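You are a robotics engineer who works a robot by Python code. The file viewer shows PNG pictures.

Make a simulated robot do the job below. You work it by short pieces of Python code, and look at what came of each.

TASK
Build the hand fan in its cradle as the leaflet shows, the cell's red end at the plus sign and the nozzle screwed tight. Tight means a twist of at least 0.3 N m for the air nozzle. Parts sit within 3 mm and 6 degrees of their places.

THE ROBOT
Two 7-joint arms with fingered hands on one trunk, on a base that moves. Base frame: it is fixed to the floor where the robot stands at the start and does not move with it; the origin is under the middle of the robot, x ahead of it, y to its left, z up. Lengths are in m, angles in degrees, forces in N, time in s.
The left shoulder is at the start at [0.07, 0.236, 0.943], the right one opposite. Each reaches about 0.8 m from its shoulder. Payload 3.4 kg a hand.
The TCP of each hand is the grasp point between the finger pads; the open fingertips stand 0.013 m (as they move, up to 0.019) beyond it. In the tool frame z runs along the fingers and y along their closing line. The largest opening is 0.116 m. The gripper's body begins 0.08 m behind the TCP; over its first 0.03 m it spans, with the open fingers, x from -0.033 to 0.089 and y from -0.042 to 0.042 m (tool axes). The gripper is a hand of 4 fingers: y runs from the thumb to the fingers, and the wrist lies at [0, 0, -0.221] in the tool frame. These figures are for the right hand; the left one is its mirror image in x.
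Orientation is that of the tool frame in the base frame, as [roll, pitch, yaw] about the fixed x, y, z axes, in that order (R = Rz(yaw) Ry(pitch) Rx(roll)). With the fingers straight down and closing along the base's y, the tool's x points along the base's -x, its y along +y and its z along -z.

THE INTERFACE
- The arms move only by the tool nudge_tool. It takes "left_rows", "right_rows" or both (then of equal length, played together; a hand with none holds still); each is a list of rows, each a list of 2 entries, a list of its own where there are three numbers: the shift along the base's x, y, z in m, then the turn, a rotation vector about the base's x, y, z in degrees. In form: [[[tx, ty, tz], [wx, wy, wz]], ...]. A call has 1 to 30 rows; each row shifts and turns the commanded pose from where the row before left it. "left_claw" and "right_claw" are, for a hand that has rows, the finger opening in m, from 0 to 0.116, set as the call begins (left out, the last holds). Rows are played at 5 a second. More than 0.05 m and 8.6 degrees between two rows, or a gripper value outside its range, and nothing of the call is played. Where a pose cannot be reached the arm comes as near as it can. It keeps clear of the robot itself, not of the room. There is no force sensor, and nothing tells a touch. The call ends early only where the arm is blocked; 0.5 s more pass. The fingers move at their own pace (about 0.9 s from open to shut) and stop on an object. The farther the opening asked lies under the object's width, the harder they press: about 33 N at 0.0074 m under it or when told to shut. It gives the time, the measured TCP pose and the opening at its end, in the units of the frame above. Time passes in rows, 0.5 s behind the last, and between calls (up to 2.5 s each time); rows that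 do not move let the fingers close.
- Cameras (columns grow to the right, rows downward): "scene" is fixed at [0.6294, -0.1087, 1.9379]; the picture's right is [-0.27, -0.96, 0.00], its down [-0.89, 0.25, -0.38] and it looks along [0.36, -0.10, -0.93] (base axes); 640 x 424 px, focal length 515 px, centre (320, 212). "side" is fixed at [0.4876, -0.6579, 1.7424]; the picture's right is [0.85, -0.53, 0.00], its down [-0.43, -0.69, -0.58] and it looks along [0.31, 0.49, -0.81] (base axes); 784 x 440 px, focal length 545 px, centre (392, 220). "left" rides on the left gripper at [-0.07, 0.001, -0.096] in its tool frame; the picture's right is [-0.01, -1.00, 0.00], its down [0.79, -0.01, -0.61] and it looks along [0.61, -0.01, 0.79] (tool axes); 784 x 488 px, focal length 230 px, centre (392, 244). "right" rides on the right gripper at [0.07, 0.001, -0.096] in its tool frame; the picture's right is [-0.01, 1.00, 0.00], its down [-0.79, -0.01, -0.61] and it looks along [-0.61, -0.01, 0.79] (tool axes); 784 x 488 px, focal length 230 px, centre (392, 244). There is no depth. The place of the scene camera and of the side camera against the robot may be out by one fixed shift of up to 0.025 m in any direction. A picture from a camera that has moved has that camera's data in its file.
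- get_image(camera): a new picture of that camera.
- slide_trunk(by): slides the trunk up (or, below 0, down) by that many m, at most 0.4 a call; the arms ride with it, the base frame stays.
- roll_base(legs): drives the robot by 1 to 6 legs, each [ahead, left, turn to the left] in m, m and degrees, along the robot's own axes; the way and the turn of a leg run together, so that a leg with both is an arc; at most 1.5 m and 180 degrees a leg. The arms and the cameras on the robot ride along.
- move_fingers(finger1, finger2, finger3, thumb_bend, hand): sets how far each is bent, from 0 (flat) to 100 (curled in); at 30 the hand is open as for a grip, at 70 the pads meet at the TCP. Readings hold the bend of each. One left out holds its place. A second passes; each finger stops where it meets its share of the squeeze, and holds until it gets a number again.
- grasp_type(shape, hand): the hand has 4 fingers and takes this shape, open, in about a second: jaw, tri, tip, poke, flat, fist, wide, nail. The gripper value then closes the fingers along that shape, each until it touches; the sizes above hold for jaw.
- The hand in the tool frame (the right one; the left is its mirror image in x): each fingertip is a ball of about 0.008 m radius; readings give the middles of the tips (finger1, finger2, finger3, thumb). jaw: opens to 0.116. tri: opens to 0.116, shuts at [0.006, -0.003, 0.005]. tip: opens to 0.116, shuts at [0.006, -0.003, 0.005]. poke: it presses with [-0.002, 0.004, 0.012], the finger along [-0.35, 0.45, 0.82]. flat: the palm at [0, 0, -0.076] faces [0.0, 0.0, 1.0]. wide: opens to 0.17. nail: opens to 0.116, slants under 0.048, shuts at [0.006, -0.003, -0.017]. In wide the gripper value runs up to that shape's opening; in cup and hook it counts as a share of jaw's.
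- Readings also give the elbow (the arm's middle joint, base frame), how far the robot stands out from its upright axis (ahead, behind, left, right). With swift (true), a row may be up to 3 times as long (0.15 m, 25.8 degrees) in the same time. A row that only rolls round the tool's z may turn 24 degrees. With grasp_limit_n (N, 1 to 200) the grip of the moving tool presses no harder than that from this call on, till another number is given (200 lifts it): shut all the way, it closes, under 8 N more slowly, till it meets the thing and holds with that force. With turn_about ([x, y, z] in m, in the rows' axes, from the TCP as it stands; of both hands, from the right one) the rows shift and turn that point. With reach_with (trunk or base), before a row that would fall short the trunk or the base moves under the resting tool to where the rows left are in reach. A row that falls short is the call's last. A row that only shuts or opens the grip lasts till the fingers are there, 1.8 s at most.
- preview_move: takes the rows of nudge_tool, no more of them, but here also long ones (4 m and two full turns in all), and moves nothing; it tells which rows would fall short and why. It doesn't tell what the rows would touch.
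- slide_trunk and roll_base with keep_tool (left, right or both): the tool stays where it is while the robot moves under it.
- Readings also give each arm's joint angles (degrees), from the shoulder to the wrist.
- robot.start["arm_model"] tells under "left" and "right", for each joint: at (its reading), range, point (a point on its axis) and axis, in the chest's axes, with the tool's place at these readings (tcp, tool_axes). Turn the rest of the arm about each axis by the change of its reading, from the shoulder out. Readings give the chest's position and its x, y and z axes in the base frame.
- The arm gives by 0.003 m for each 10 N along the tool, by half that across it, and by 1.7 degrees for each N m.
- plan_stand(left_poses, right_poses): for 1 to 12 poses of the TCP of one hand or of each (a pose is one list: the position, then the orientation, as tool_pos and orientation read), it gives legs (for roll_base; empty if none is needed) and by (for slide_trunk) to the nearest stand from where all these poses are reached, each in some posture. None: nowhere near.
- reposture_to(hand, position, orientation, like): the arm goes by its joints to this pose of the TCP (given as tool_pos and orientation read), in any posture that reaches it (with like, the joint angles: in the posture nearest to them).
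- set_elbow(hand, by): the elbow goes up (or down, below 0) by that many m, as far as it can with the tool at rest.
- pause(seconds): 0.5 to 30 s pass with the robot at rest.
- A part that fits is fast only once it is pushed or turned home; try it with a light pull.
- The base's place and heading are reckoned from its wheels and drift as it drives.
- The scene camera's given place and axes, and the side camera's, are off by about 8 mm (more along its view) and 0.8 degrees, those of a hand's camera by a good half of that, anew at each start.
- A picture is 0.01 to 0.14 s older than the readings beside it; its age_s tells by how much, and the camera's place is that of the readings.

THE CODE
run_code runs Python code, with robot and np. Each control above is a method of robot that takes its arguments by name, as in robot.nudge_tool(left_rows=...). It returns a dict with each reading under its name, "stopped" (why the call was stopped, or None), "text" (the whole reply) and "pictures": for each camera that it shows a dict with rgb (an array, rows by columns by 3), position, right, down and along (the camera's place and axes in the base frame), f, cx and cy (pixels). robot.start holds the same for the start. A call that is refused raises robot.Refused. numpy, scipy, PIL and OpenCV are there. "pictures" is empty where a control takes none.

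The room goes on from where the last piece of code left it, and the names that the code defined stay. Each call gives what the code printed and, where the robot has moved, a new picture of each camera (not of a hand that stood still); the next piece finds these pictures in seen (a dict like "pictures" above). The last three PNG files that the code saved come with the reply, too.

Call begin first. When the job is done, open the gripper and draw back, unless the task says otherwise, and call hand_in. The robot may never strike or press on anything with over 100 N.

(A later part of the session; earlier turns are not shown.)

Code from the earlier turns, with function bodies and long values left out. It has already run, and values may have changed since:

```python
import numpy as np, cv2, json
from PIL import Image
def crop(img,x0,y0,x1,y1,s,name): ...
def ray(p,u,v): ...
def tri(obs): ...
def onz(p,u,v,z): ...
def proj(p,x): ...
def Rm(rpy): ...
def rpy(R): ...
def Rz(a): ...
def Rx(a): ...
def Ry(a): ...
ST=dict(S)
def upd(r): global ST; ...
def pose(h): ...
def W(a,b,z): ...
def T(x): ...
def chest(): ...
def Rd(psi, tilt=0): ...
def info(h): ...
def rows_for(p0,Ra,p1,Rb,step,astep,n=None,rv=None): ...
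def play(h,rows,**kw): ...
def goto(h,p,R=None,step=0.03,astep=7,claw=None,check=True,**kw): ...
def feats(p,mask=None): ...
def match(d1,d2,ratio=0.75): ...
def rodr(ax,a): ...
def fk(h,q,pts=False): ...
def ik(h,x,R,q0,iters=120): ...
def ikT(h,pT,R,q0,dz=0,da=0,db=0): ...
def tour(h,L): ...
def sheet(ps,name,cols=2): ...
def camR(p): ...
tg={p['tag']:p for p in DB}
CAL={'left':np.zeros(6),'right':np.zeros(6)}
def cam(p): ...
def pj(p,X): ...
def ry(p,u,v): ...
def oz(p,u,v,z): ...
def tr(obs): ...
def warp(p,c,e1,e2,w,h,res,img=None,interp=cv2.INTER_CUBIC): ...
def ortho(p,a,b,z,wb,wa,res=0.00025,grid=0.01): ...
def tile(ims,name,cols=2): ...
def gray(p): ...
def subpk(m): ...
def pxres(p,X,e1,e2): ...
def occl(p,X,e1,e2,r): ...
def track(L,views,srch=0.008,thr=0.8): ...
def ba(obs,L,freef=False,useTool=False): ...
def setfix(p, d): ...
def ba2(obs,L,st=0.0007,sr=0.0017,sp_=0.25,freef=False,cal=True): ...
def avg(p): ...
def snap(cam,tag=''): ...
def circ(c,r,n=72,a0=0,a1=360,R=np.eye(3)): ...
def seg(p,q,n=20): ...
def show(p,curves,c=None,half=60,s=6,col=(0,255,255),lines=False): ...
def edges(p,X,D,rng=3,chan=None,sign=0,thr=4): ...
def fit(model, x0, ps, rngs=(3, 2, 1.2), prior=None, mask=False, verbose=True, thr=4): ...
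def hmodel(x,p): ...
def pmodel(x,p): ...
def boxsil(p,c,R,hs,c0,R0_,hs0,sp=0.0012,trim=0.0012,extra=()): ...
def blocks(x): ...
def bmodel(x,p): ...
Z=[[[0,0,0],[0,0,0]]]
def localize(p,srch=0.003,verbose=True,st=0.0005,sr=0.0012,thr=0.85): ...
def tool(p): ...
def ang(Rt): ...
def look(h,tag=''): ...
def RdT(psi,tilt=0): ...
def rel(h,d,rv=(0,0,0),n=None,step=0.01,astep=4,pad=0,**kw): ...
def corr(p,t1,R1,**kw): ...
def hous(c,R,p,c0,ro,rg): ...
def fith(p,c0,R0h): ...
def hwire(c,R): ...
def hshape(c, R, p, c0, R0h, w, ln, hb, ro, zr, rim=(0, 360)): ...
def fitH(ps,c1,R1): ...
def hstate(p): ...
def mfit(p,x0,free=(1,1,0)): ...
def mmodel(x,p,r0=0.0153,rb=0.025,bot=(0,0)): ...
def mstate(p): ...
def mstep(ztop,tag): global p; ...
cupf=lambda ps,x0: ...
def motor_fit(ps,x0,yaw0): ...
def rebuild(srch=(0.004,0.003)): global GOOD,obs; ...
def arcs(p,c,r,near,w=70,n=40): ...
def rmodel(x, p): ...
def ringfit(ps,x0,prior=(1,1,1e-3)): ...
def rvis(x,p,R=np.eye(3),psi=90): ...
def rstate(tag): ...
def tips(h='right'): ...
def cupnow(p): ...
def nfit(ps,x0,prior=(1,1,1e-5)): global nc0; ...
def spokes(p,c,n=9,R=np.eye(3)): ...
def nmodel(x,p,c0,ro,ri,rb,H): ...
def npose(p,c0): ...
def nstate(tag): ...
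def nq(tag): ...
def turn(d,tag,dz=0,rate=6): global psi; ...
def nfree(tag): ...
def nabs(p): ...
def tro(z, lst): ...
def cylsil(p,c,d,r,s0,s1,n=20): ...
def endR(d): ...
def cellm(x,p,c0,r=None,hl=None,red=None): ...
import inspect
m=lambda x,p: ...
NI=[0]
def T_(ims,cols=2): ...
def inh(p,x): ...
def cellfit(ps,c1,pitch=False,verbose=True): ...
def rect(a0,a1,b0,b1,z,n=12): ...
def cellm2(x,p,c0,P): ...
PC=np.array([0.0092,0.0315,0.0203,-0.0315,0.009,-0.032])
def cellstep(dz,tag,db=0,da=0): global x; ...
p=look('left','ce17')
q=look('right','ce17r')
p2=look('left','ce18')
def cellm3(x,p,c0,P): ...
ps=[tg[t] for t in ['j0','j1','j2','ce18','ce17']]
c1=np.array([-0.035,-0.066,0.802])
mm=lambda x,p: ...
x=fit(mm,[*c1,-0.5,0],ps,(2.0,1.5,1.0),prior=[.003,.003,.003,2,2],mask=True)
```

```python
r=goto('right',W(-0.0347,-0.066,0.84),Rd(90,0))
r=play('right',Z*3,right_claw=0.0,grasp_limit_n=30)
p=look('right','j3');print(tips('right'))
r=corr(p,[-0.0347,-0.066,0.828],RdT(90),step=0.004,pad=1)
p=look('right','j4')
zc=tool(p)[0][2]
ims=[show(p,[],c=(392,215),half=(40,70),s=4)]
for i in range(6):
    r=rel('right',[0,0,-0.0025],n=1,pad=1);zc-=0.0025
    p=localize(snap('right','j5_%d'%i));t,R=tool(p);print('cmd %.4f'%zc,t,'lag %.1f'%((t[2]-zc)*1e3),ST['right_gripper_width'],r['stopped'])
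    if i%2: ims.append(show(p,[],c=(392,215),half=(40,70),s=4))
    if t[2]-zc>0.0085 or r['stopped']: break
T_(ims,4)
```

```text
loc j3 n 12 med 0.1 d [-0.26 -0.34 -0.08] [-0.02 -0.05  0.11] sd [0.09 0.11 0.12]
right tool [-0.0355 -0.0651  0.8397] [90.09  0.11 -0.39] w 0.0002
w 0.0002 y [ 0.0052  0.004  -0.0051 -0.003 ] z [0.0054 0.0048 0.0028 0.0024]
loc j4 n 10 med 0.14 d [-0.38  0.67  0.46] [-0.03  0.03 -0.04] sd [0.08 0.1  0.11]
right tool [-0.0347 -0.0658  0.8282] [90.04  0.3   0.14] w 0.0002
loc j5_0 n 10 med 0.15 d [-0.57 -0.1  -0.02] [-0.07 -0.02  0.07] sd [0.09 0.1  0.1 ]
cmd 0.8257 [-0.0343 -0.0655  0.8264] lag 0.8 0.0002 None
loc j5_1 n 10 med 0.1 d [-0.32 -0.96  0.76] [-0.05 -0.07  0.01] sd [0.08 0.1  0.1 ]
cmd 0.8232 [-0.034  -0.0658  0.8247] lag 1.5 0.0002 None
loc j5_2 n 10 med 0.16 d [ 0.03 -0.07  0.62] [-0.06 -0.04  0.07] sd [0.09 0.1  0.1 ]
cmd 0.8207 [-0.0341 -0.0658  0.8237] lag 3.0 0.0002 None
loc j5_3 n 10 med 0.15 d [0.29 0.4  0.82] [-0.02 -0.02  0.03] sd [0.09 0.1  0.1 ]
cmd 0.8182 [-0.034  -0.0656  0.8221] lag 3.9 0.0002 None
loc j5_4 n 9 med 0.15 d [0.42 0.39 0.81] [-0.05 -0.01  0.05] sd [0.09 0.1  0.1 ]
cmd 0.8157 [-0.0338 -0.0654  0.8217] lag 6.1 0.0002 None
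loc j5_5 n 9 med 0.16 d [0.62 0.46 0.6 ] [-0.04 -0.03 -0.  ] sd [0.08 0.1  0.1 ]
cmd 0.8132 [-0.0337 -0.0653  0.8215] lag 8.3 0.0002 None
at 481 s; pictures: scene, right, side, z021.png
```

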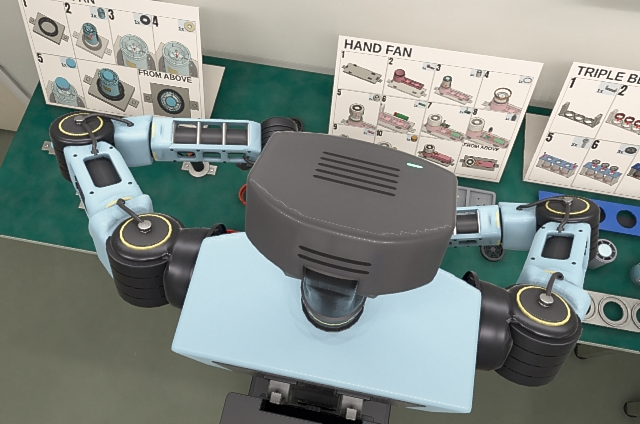

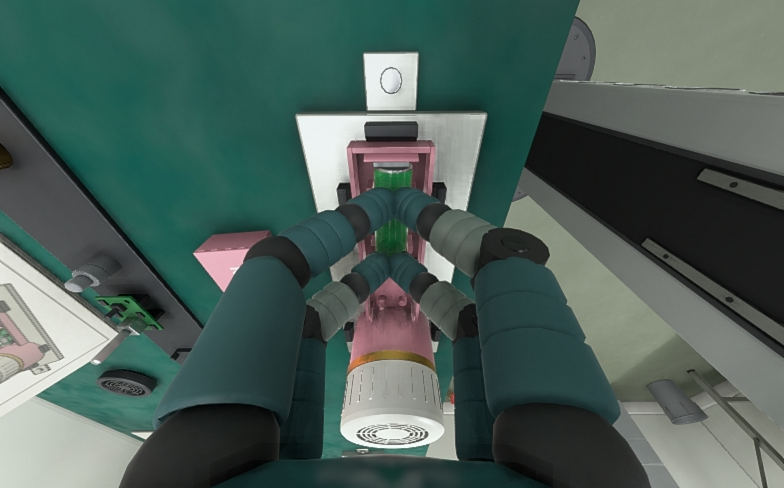

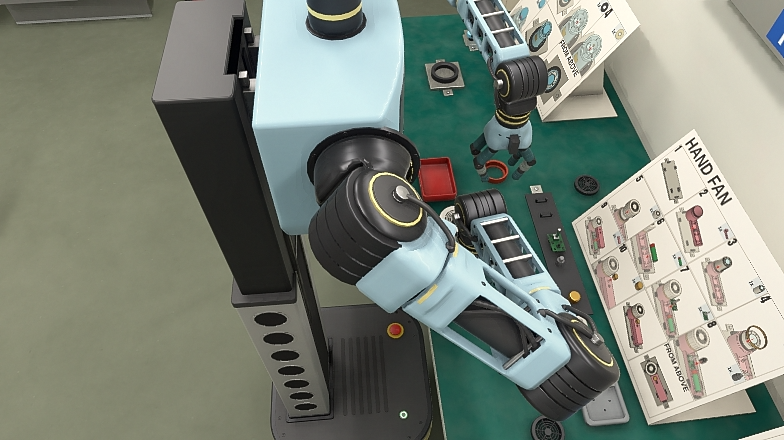

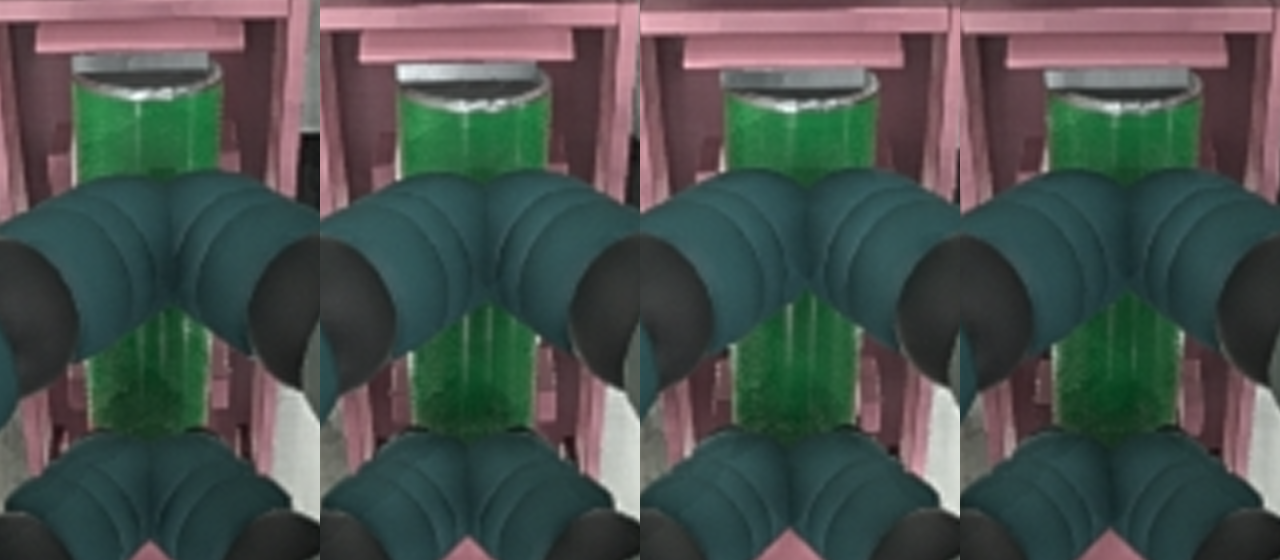

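```python
r=rel('right',[0,0,0.025],step=0.005)
r=goto('right',W(-0.036,-0.034,0.842),Rd(90,0),claw=0.075)
for (a,b,z,psi,tag) in [(-0.036,-0.034,0.842,90,'j6'),(-0.0307,-0.0597,0.849,135,'j7'),(-0.0258,-0.058,0.85,180,'j8')]:
    r=goto('right',W(a,b,z),Rd(psi,0))
    if r is not None: look('right',tag)
c1=np.array([-0.035,-0.066,0.802])
mm=lambda x,p:cellm3(x,p,c1,PC)[:3]
for tags in [['j0','j1','j2'],['j6','j7','j8']]:
    ps=[tg[t] for t in tags]
    x=fit(mm,[*c1,-0.5,0],ps,(2.0,1.5,1.0),prior=[.003,.003,.003,2,2],mask=True)
T_([ortho(tg[t],-0.036,-0.065,0.800,0.09,0.05,0.000125) for t in ['j0','j6','j2','j8']],2)
```

```text
loc j6 n 9 med 0.19 d [ 0.38  0.66 -0.28] [-0.03 -0.02 -0.01] sd [0.1  0.13 0.09]
right tool [-0.0358 -0.0351  0.8424] [90.09 -0.18 -0.17] w 0.0756
loc j7 n 13 med 0.13 d [-0.12  0.45 -0.15] [ 0.03 -0.03 -0.03] sd [0.15 0.12 0.08]
right tool [-0.0312 -0.058   0.8484] [134.82  -0.02   0.31] w 0.0756
loc j8 n 9 med 0.18 d [-0.58 -0.36 -0.48] [-0.05  0.03 -0.02] sd [0.16 0.18 0.11]
right tool [-0.0261 -0.0566  0.8512] [179.89   0.45   0.09] w 0.0756
fit [-0.0349 -0.0659  0.8027 -0.8782  0.7312] n 176 med 0.184
fit [-0.0357 -0.0659  0.8002 -1.6804 -0.1278] n 173 med 0.203
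at 488 s; pictures: scene, right, side, z022.png
```

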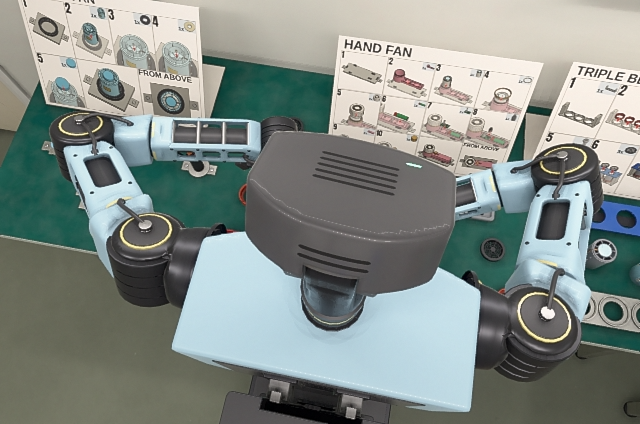

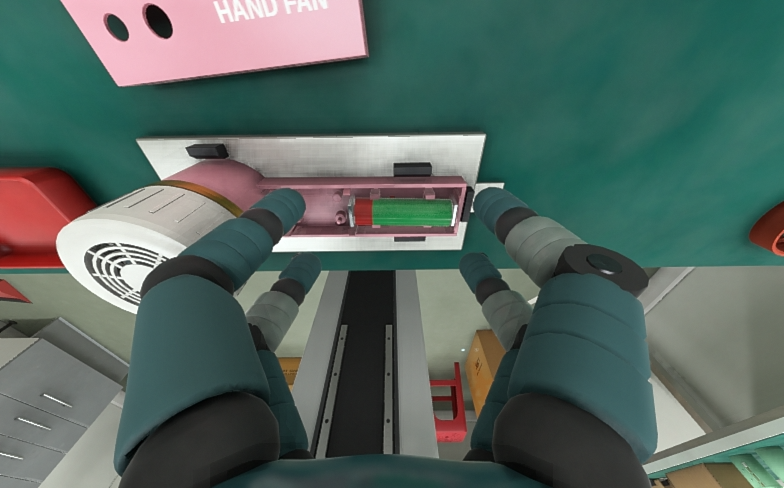

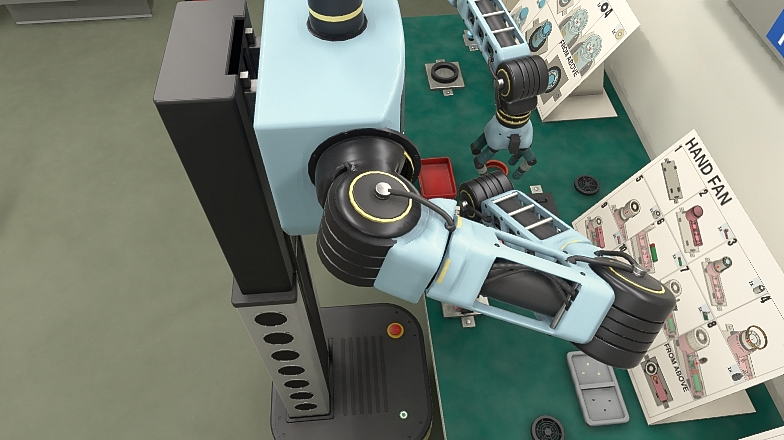

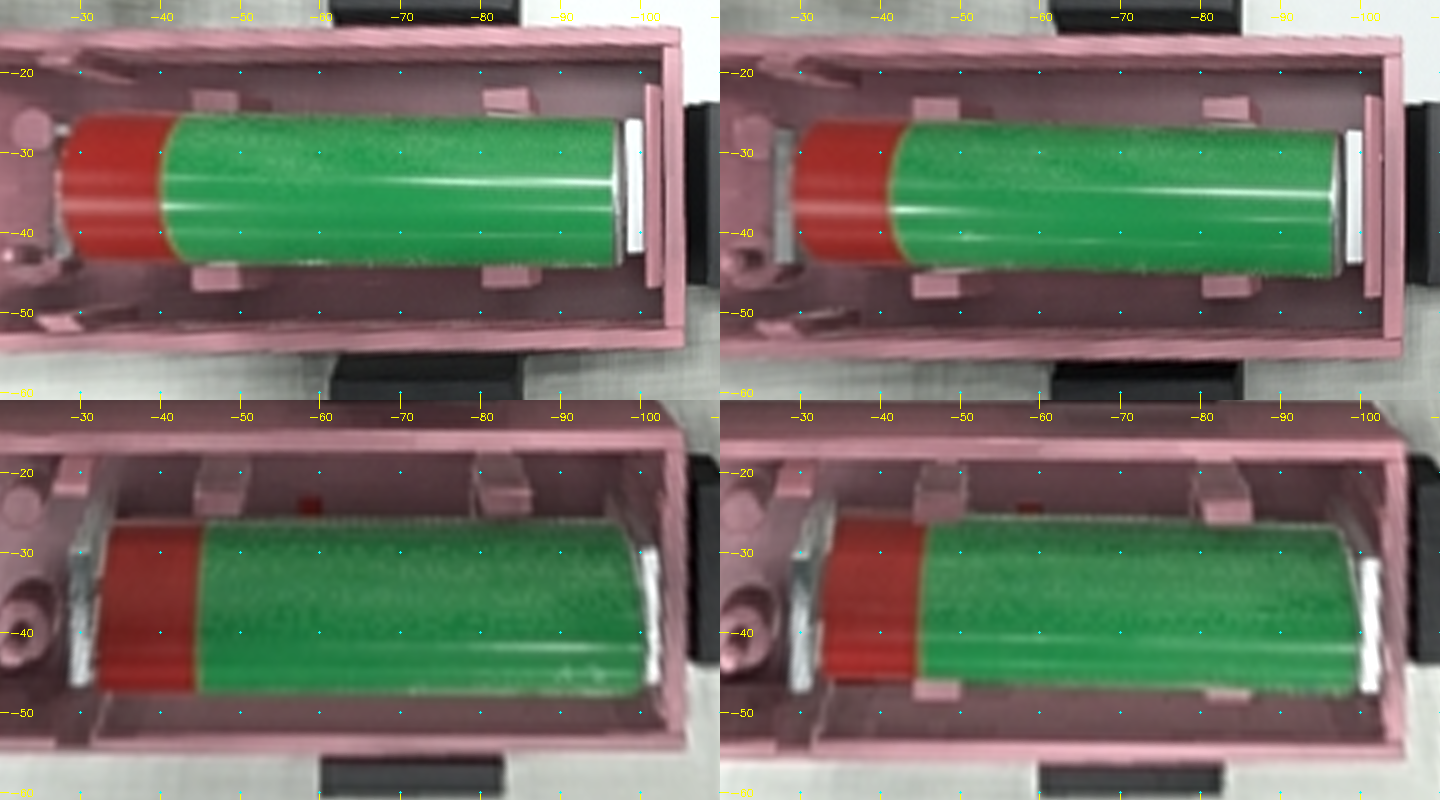

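```python
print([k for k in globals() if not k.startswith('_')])
r=goto('right',W(-0.02,-0.07,0.875),Rd(130,0));r=goto('right',W(0.02,-0.08,0.885),Rd(90,0))
for t in ['leaf0','leaf1','leaf2']:
    print(t,tg[t]['cam'],tool(tg[t])[0] if tg[t]['cam'] in CAL else '')
T_([tg[t]['rgb'] for t in ['leaf0','leaf1','leaf2'] if tg[t]['rgb'].shape==(488,784,3)],2)
import glob,os
print(sorted(glob.glob('*.png'),key=os.path.getmtime)[:40]);print(os.getcwd())
```

```text
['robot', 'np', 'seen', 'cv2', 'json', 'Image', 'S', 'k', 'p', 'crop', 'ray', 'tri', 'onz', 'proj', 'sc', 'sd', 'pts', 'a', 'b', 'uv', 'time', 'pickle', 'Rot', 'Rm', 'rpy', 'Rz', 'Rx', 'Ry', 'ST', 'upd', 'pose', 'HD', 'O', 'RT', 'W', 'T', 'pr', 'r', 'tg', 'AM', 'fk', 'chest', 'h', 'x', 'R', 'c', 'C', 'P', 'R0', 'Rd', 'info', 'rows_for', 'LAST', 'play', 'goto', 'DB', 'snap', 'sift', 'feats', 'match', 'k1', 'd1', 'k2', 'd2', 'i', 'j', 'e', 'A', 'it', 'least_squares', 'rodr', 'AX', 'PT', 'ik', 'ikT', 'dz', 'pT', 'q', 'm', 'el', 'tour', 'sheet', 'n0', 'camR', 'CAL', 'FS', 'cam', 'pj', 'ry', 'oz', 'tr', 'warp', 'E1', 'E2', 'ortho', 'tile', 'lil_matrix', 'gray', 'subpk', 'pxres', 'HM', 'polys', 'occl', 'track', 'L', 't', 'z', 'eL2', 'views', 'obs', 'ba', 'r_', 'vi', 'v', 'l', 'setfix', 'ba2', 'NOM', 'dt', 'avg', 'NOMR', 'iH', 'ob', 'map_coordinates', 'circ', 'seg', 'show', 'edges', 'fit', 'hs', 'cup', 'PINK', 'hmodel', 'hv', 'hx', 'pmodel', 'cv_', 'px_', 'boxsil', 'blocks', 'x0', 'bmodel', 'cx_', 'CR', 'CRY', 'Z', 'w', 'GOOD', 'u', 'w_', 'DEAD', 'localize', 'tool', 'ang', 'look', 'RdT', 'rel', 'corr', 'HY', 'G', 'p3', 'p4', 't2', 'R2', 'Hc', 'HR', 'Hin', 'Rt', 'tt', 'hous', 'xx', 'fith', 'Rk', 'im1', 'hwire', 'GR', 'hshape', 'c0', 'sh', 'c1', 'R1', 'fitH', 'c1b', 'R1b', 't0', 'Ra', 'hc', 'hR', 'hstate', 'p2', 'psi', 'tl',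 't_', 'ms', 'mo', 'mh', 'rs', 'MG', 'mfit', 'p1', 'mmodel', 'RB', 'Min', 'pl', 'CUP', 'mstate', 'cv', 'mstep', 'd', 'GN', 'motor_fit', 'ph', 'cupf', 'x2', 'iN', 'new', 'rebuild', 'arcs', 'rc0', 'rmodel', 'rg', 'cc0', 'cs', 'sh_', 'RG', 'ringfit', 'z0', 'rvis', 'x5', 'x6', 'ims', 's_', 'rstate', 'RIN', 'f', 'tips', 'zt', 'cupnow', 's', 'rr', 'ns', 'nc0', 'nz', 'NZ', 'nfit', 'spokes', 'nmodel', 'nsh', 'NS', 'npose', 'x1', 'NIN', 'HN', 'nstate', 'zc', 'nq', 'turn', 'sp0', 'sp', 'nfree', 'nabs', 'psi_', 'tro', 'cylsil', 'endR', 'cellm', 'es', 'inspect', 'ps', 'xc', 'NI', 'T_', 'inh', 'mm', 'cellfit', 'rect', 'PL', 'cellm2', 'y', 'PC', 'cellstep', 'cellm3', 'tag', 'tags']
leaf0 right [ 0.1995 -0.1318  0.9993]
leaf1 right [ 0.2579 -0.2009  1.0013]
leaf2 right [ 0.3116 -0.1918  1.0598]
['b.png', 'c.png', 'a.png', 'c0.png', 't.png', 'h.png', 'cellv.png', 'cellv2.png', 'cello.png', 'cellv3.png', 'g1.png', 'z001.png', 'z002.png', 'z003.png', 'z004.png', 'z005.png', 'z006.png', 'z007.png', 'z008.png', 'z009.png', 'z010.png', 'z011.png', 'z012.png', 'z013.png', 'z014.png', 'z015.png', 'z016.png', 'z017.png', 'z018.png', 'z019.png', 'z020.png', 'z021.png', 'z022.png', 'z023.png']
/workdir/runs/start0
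at 492 s; pictures: scene, right, side, z023.png
```

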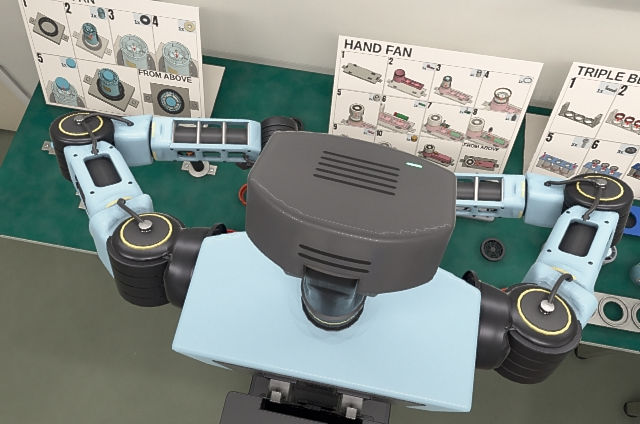

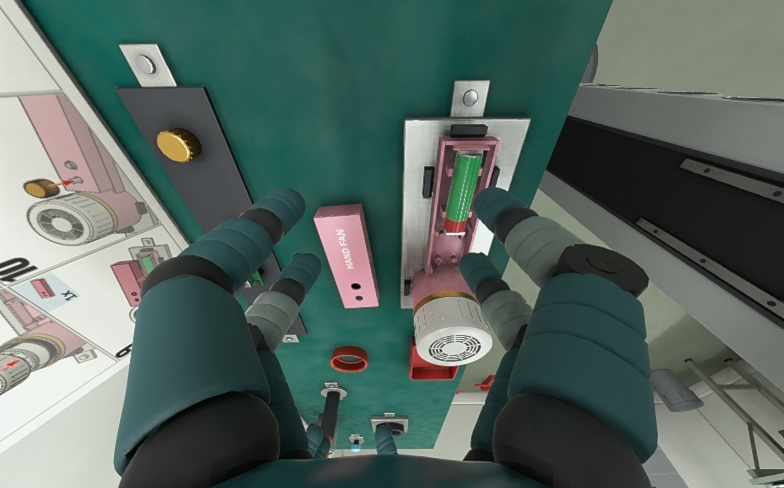

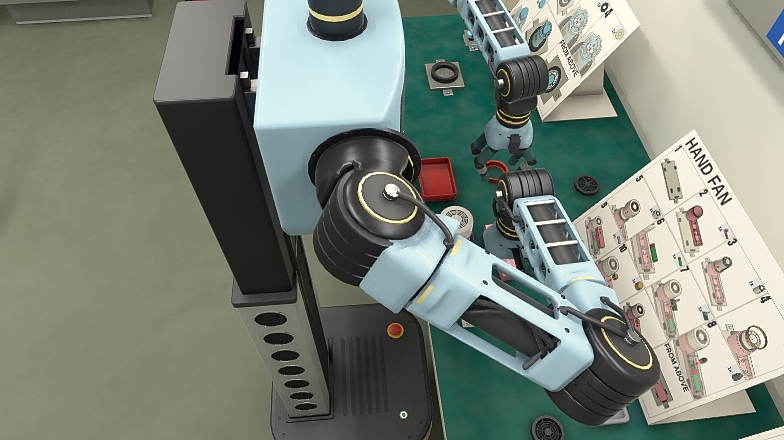

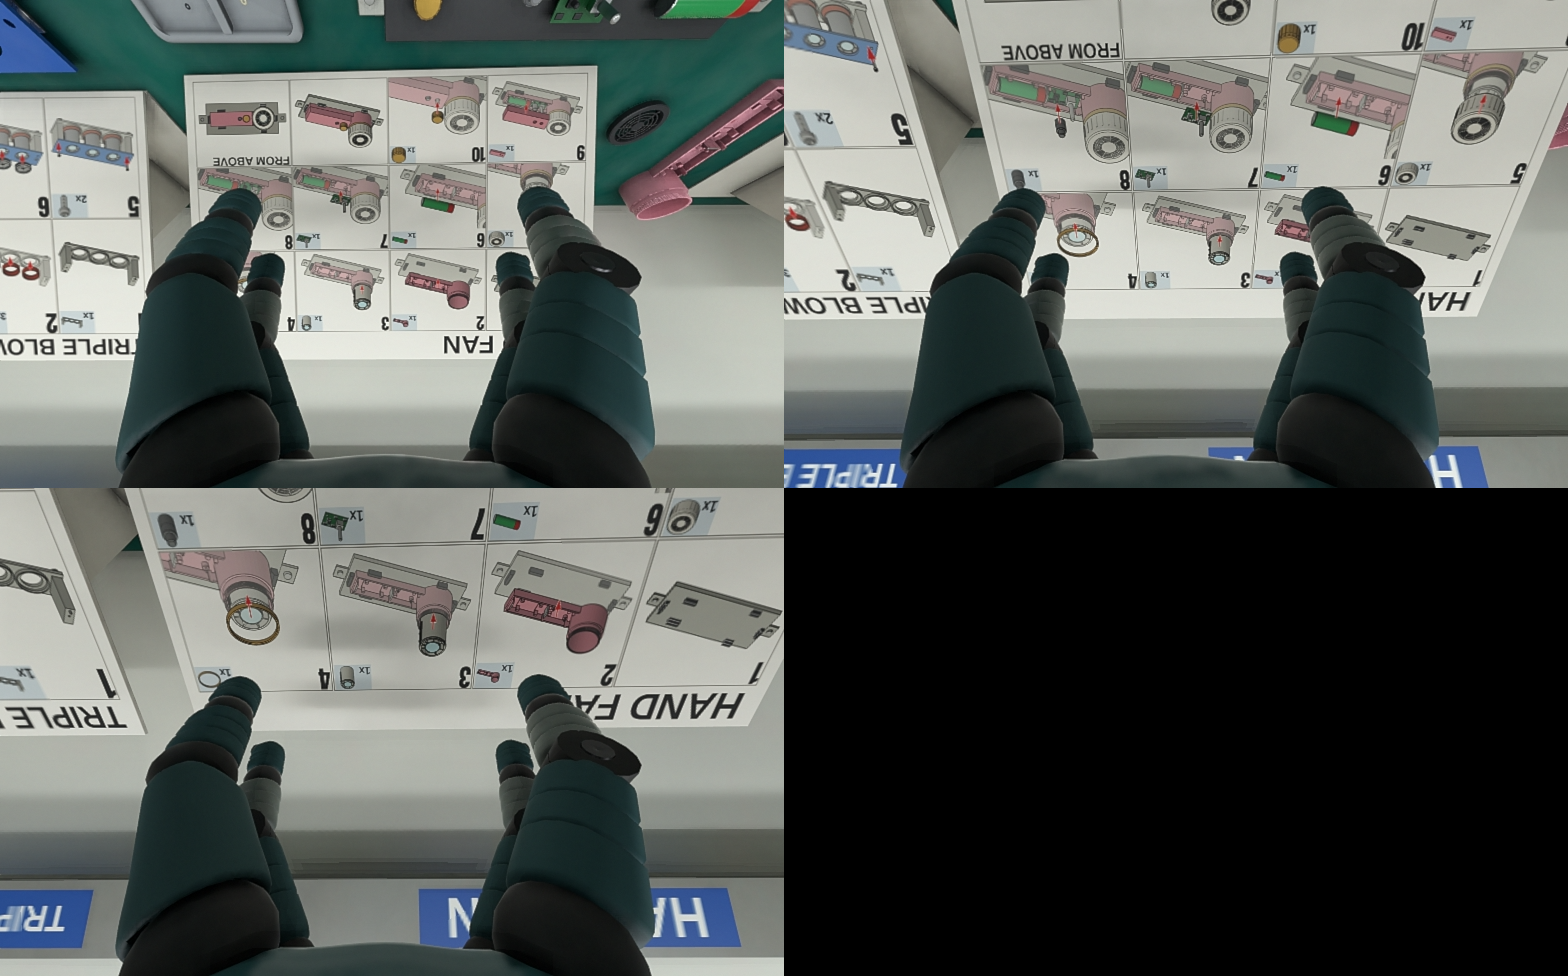

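```python
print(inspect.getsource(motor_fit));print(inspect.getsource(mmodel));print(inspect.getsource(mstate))
for n in ['ms','mo','mh','rs','Min','CUP','hs','hx','sh','RB','NS','nsh']:
    v=globals()[n]
    print(n,v if not callable(v) else 'fn')
for t in ['m12','m13','m14','m15','m16','m17','m18','m19','m20','r0']:
    print(t,tg[t]['cam'],tool(tg[t])[0],ang(tool(tg[t])[1]).round(1))
im=np.rot90(tg['leaf1']['rgb'][50:200,190:720],2)
NI[0]+=1;Image.fromarray(im).resize((1590,450),Image.BICUBIC).save('z%03d.png'%NI[0])
T_([cv2.resize(tg[t]['rgb'][60:400,242:542],(390,442)) for t in ['m12','m13','m14','m15','m16','m17','m19','m20']],4)
```

```text
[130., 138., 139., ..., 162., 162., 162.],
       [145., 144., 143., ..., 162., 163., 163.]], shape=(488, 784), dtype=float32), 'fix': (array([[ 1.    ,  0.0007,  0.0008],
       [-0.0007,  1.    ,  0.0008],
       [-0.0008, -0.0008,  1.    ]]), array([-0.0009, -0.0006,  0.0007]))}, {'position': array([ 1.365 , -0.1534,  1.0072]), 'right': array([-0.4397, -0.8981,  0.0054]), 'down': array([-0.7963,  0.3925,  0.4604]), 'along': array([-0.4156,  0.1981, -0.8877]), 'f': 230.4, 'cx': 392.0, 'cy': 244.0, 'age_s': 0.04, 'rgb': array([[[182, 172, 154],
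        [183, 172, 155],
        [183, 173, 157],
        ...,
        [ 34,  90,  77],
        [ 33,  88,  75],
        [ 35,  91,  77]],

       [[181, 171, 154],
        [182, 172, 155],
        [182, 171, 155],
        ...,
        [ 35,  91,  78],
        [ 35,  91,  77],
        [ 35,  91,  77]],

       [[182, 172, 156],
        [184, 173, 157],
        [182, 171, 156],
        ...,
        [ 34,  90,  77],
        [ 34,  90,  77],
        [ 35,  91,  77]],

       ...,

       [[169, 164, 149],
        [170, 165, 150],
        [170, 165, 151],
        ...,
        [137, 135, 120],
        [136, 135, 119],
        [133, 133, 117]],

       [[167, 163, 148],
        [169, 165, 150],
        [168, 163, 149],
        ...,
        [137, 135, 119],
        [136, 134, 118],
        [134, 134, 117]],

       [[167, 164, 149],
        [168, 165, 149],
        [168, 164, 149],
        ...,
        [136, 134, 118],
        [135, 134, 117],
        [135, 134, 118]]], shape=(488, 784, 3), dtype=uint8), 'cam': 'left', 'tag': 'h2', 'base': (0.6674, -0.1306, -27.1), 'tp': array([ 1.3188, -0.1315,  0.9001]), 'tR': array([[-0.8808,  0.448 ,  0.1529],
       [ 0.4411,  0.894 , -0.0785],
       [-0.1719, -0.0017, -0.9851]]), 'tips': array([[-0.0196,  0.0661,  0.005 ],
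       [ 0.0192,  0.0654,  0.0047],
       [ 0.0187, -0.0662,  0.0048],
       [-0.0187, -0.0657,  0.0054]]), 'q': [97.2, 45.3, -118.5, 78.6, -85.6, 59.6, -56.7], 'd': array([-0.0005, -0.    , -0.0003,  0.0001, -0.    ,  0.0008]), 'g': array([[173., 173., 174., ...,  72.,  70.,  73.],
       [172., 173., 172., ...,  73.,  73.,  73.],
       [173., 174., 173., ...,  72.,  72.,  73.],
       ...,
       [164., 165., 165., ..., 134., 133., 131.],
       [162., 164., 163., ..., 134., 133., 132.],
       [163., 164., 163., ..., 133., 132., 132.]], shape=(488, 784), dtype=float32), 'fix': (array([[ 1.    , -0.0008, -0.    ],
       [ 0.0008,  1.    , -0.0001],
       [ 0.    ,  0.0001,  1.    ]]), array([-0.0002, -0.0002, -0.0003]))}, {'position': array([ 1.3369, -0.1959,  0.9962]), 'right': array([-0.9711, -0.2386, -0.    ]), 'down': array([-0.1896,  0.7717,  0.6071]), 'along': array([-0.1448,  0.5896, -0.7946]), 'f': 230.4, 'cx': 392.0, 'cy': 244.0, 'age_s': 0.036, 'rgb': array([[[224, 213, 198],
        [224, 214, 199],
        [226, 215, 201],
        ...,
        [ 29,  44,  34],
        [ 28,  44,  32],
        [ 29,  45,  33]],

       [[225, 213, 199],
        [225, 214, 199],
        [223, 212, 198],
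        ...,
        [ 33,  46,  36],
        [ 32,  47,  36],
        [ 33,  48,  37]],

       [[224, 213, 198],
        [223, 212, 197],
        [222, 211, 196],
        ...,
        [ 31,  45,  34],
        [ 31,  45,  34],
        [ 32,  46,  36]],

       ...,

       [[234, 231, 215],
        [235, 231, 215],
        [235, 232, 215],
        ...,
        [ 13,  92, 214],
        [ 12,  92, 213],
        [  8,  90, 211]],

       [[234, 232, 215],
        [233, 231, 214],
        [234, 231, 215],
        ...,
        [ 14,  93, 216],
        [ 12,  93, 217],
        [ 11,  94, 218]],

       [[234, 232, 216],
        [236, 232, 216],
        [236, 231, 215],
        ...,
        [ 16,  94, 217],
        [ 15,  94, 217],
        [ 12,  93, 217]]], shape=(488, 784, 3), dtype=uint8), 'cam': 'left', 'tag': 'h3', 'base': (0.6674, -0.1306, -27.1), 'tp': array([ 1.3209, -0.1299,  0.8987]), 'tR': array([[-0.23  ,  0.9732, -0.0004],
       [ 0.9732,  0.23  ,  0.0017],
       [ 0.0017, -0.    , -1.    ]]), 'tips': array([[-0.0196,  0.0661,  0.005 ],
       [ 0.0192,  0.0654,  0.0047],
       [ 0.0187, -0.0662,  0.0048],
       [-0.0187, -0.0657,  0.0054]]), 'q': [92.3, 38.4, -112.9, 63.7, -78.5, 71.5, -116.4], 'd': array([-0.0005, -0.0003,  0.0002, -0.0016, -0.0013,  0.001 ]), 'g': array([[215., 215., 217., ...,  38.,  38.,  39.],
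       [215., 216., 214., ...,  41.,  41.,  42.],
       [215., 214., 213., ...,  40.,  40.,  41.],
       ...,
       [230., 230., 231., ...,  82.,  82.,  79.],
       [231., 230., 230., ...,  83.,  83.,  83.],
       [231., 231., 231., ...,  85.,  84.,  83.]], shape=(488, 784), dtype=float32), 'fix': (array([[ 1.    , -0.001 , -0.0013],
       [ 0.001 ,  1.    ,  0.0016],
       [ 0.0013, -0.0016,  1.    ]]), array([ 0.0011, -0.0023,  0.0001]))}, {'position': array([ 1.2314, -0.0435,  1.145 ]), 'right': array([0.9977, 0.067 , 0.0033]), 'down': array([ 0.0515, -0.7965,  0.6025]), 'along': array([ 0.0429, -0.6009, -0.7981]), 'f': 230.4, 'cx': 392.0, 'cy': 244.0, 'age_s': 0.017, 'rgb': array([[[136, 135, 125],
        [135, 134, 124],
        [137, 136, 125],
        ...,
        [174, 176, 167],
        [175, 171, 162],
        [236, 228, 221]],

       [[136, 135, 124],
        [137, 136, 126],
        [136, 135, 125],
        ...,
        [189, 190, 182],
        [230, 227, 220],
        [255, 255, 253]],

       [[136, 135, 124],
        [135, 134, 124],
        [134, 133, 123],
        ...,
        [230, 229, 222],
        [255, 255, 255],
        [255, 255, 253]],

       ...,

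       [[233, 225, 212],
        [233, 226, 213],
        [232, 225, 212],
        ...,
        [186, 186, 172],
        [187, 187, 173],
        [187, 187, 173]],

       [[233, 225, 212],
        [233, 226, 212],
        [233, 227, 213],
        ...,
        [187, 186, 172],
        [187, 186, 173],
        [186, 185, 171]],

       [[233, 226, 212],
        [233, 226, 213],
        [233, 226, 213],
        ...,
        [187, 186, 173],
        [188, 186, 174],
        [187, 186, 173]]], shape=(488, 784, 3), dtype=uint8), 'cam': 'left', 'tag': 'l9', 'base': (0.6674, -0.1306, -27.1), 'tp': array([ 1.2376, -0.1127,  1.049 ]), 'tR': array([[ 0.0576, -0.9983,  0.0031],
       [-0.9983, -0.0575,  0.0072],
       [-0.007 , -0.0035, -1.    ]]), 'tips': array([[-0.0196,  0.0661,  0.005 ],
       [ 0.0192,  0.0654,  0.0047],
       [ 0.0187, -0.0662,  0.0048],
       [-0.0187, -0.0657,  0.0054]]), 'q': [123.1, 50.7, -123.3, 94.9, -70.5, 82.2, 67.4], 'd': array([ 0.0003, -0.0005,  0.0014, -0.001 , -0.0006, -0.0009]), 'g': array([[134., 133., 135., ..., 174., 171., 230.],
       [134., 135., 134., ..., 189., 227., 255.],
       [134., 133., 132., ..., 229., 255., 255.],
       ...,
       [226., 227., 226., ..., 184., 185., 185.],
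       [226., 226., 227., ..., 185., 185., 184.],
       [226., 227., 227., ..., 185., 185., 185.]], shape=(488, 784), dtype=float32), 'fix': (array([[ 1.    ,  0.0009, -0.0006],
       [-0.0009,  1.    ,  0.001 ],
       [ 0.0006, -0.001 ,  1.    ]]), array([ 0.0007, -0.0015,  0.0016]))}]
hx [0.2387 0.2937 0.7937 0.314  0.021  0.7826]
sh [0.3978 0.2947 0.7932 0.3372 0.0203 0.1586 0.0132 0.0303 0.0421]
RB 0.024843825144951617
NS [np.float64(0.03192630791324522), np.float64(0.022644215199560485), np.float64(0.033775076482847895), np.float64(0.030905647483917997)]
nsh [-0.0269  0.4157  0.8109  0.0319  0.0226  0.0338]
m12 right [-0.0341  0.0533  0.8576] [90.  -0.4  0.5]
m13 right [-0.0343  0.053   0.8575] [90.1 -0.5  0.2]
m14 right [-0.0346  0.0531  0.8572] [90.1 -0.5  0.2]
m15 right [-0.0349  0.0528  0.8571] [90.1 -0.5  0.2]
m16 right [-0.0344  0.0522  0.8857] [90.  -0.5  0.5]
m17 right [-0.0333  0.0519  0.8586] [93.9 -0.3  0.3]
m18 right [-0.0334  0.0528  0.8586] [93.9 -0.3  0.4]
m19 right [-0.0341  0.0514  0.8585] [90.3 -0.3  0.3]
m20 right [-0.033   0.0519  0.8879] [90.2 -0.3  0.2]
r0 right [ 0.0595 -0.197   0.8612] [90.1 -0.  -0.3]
at 492 s; pictures: z024.png, z025.png
```

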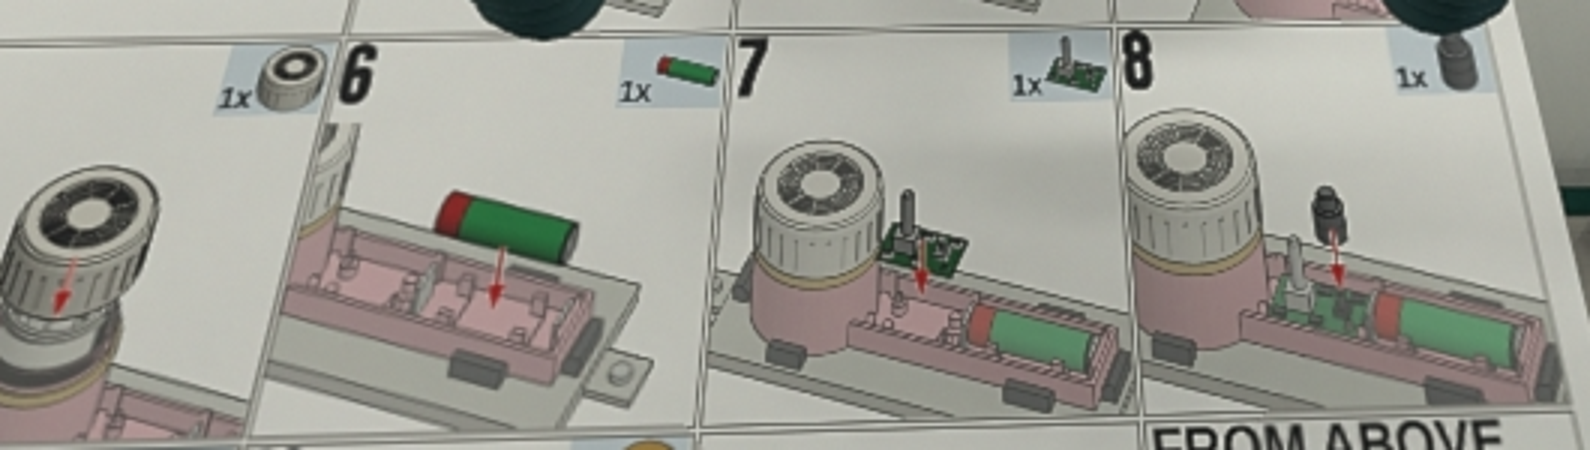

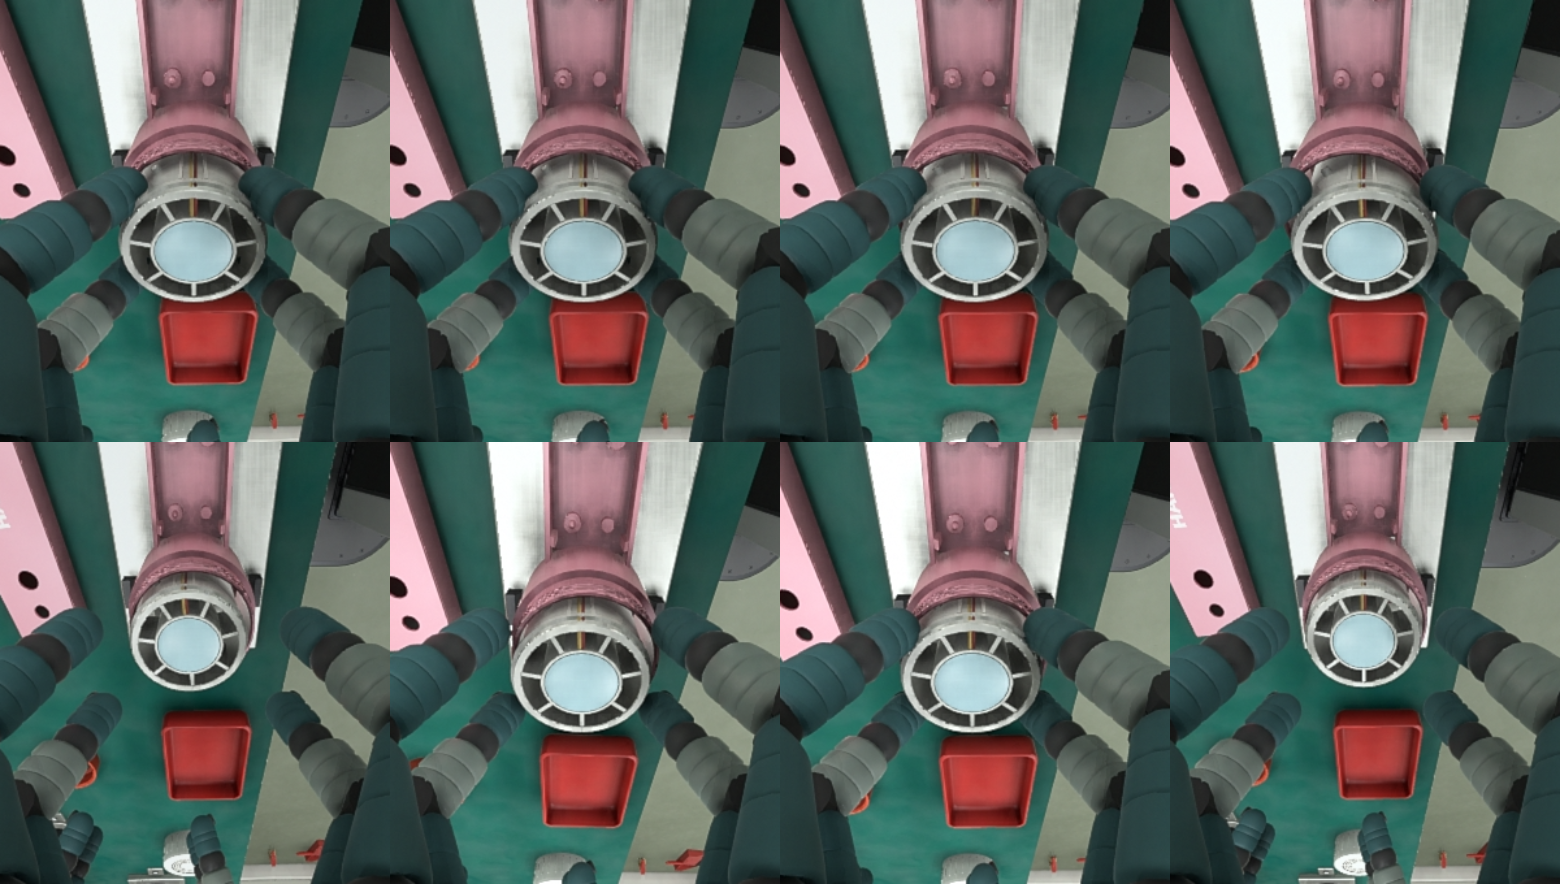

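```python
for n in ['mo','mh','Min','CUP']:
    v=globals()[n]
    if isinstance(v,(np.ndarray,float,np.floating)): print(n,v)
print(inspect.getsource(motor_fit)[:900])
T_([ortho(tg[t],0.175,0.01,0.794,0.09,0.05,0.000125) for t in ['b1','b5','b7','b0','ce1','ce4']],2)
```

```text
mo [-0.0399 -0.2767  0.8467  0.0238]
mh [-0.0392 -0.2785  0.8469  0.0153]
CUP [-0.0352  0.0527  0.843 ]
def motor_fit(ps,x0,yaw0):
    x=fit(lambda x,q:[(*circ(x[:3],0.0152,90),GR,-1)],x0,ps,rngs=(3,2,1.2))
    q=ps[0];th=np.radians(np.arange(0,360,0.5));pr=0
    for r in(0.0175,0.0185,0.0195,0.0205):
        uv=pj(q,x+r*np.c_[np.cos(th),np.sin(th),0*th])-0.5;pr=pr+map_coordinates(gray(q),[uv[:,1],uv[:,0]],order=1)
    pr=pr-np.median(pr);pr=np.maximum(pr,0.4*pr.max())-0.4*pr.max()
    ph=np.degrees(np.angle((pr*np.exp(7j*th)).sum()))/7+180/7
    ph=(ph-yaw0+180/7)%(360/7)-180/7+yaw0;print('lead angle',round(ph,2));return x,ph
at 492 s; pictures: z026.png
```

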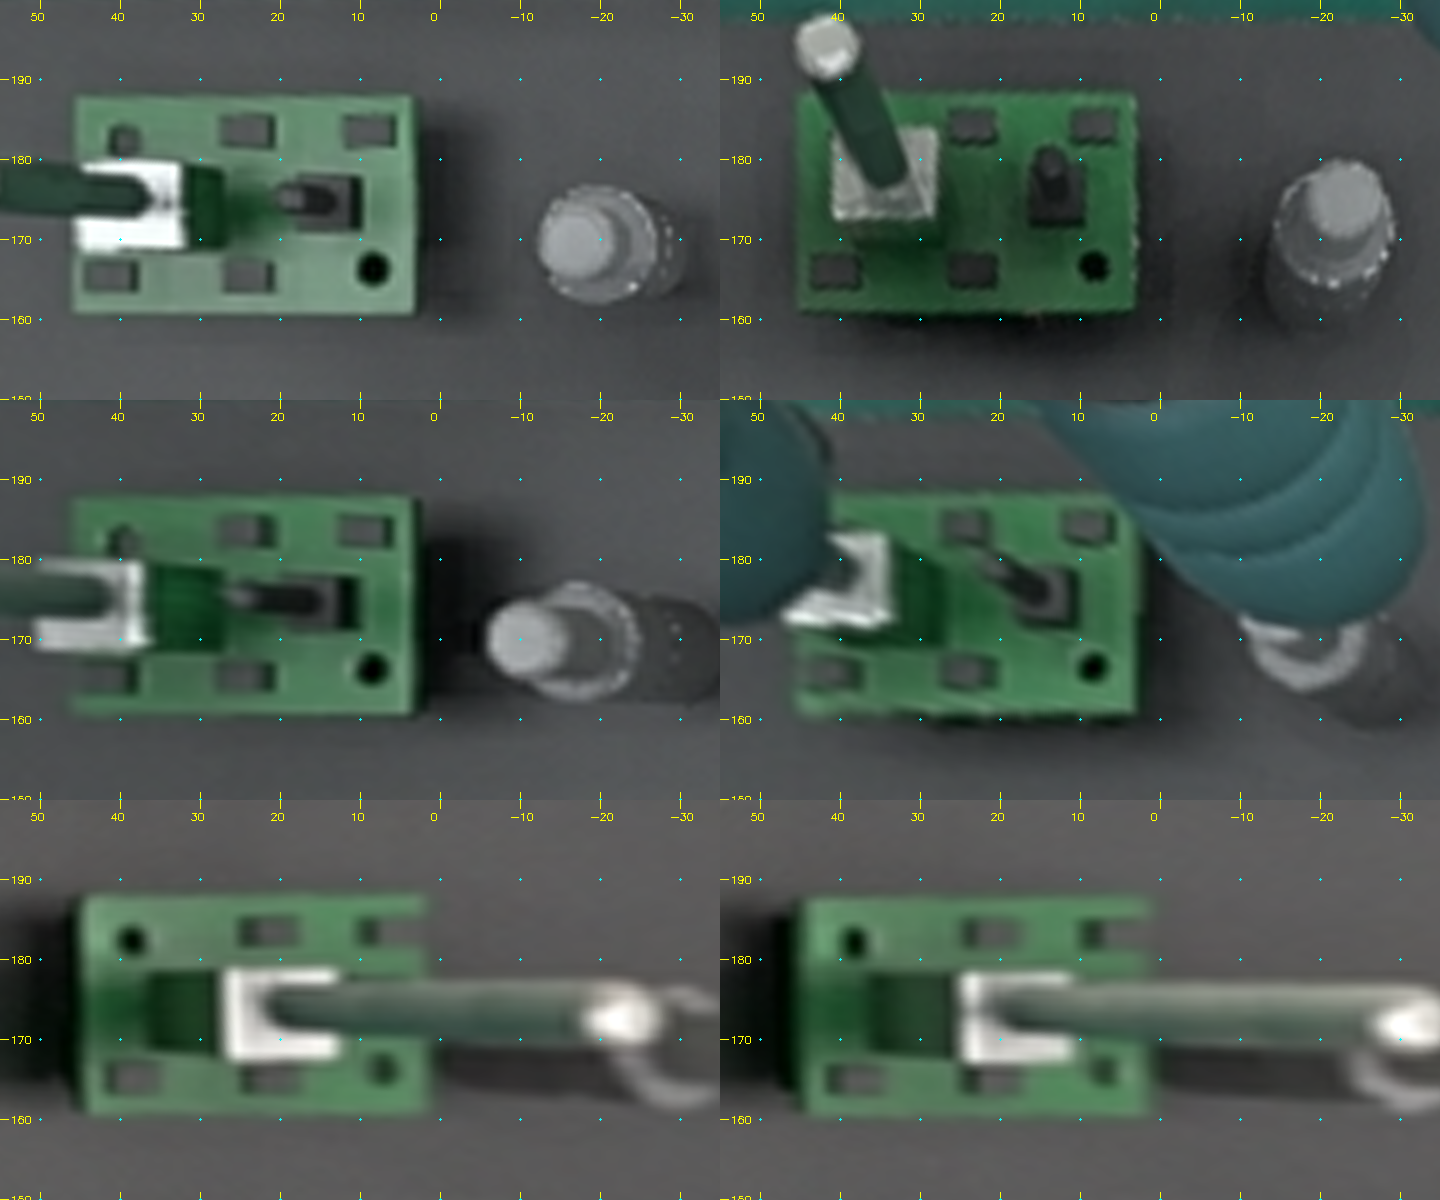

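```python
print(tro(0.794,[('b1',166.2,8.4),('b5',166.6,8.3),('b7',166.2,8.5),('b0',166.5,8.3),('ce1',166.2,7.3)]))
print(tro(0.794,[('b1',182.3,39.5),('ce1',182.2,38.5),('ce4',182.1,38.2)]))
print('shaft top',tro(0.794,[('b5',194.3,41.5),('ce1',172.6,-22.7),('ce4',171.7,-32)]))
print('stem top',tro(0.794,[('b1',174.8,18.3),('b5',180,13.6),('b7',175.2,24.5)]))
print('btn top',tro(0.794,[('b1',169.7,-17),('b5',175.3,-23.2),('b7',169.8,-10.7)]))
print('btn shoulder',tro(0.794,[('b1',169.5,-19.6),('b5',171.7,-21.7),('b7',169.8,-17.3)]))
print('pot top',tro(0.794,[('b1',174.3,38.3),('b5',178.2,34.5),('b7',174.3,43.8),('ce1',173.2,20)]))
```

```text
(array([0.1663, 0.0081, 0.7945]), array([0.09, 0.2 , 0.11, 0.14, 0.05]))
(array([0.1822, 0.0391, 0.7946]), array([0.06, 0.07, 0.1 ]))
shaft top (array([0.1741, 0.032 , 0.8285]), array([0.31, 0.16, 0.37]))
stem top (array([0.1741, 0.0123, 0.8056]), array([0.37, 0.37, 0.03]))
btn top (array([ 0.1691, -0.0213,  0.8073]), array([0.06, 0.2 , 0.14]))
btn shoulder (array([ 0.1694, -0.0211,  0.799 ]), array([0.18, 0.14, 0.07]))
pot top (array([0.1735, 0.0321, 0.8037]), array([0.29, 0.17, 0.19, 0.06]))
at 492 s; pictures: none, as the robot has not moved
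```

```python
r=goto('right',W(0.10,-0.03,0.875),Rd(90,0),claw=0.045)
r=goto('right',W(0.172,0.0131,0.858),Rd(90,0),grasp_limit_n=10);info('right')
p=look('right','d0')
print([k for k in r.keys() if 'right' in k]);print({k:r[k] for k in r if 'right' in k and ('bend' in k or 'finger' in k)})
r=upd(robot.move_fingers(finger2=75,finger3=75,hand='right'));print(r['text'][:900])
p=look('right','d1');print(tips('right'))
T_([tg['d0']['rgb'][:,142:642],tg['d1']['rgb'][:,142:642]],2)
```

```text
right T [0.1711 0.015  0.8581] rot zyx [90.2  0.4 -0. ] w 0.0448 q [66.8, 4.3, -97.2, 68.5, -109.3, 74.1, 67.7] elbowT [ 0.034 -0.239  1.177]
loc d0 n 12 med 0.17 d [0.27 0.03 0.06] [-0.02 -0.04 -0.02] sd [0.18 0.09 0.06]
right tool [0.1717 0.0153 0.8577] [90.14  0.4  -0.05] w 0.0448
['right_tool_pos', 'right_orientation', 'right_gripper_width', 'right_shape', 'right_bend', 'right_fingertips', 'right_joint angles', 'right_elbow', "right joints allow a turn about the tool's z of"]
{'right_bend': [55.0, 55.0, 55.0, 54.0], 'right_fingertips': [[0.0187, 0.0304, 0.0033], [-0.0183, 0.0299, 0.0055], [-0.0197, -0.0299, 0.004], [0.019, -0.0299, 0.0042]]}
time_s: 495.5
left_tool_pos: [1.0379, -0.1553, 0.9177]
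left_orientation: [179.7, -0.2, -116.7]
left_gripper_width: 0.0451
left_shape: jaw
left_bend: [55.0, 55.0, 54.0, 54.0]
left_fingertips: [[-0.0193, 0.0299, 0.0057], [0.0192, 0.0305, 0.0039], [0.0192, -0.0303, 0.0049], [-0.0188, -0.0313, 0.0049]]
left_joint angles: [62.1, 50.5, -90.6, 124.6, -117.2, 82.1, 76.6]
left_elbow: [1.0808, 0.1399, 1.1921]
right_tool_pos: [1.0857, -0.3094, 0.8579]
right_orientation: [-179.8, -0.5, -116.4]
right_gripper_width: 0.0457
right_shape: fingers
right_bend: [55.0, 67.0, 66.0, 54.0]
right_fingertips: [[0.0187, 0.0304, 0.0033], [-0.0188, 0.0133, 0.0019], [-0.0184, -0.0156, 0.0018], [0.019, -0.0299, 0.0042]]
right_joint angles: [66.8, 4.4, -97.3, 68.7, -109.5, 74.0, 67.9]
right_elbow: [0.8477, -0.4809, 1.1729]
trunk travel left (down, up): [-0.792, 0.148]
robot x, y, heading: [0.6674, -0.1306, -27.1]
stand
loc d1 n 12 med 0.15 d [ 0.16 -0.17 -0.35] [-0.03 -0.   -0.03] sd [0.18 0.1  0.06]
right tool [0.1718 0.0151 0.8574] [90.09  0.41 -0.25] w 0.0457
w 0.0457 y [ 0.0304  0.0133 -0.0156 -0.0299] z [0.0033 0.0019 0.0018 0.0042]
at 496 s; pictures: scene, right, side, z027.png
```

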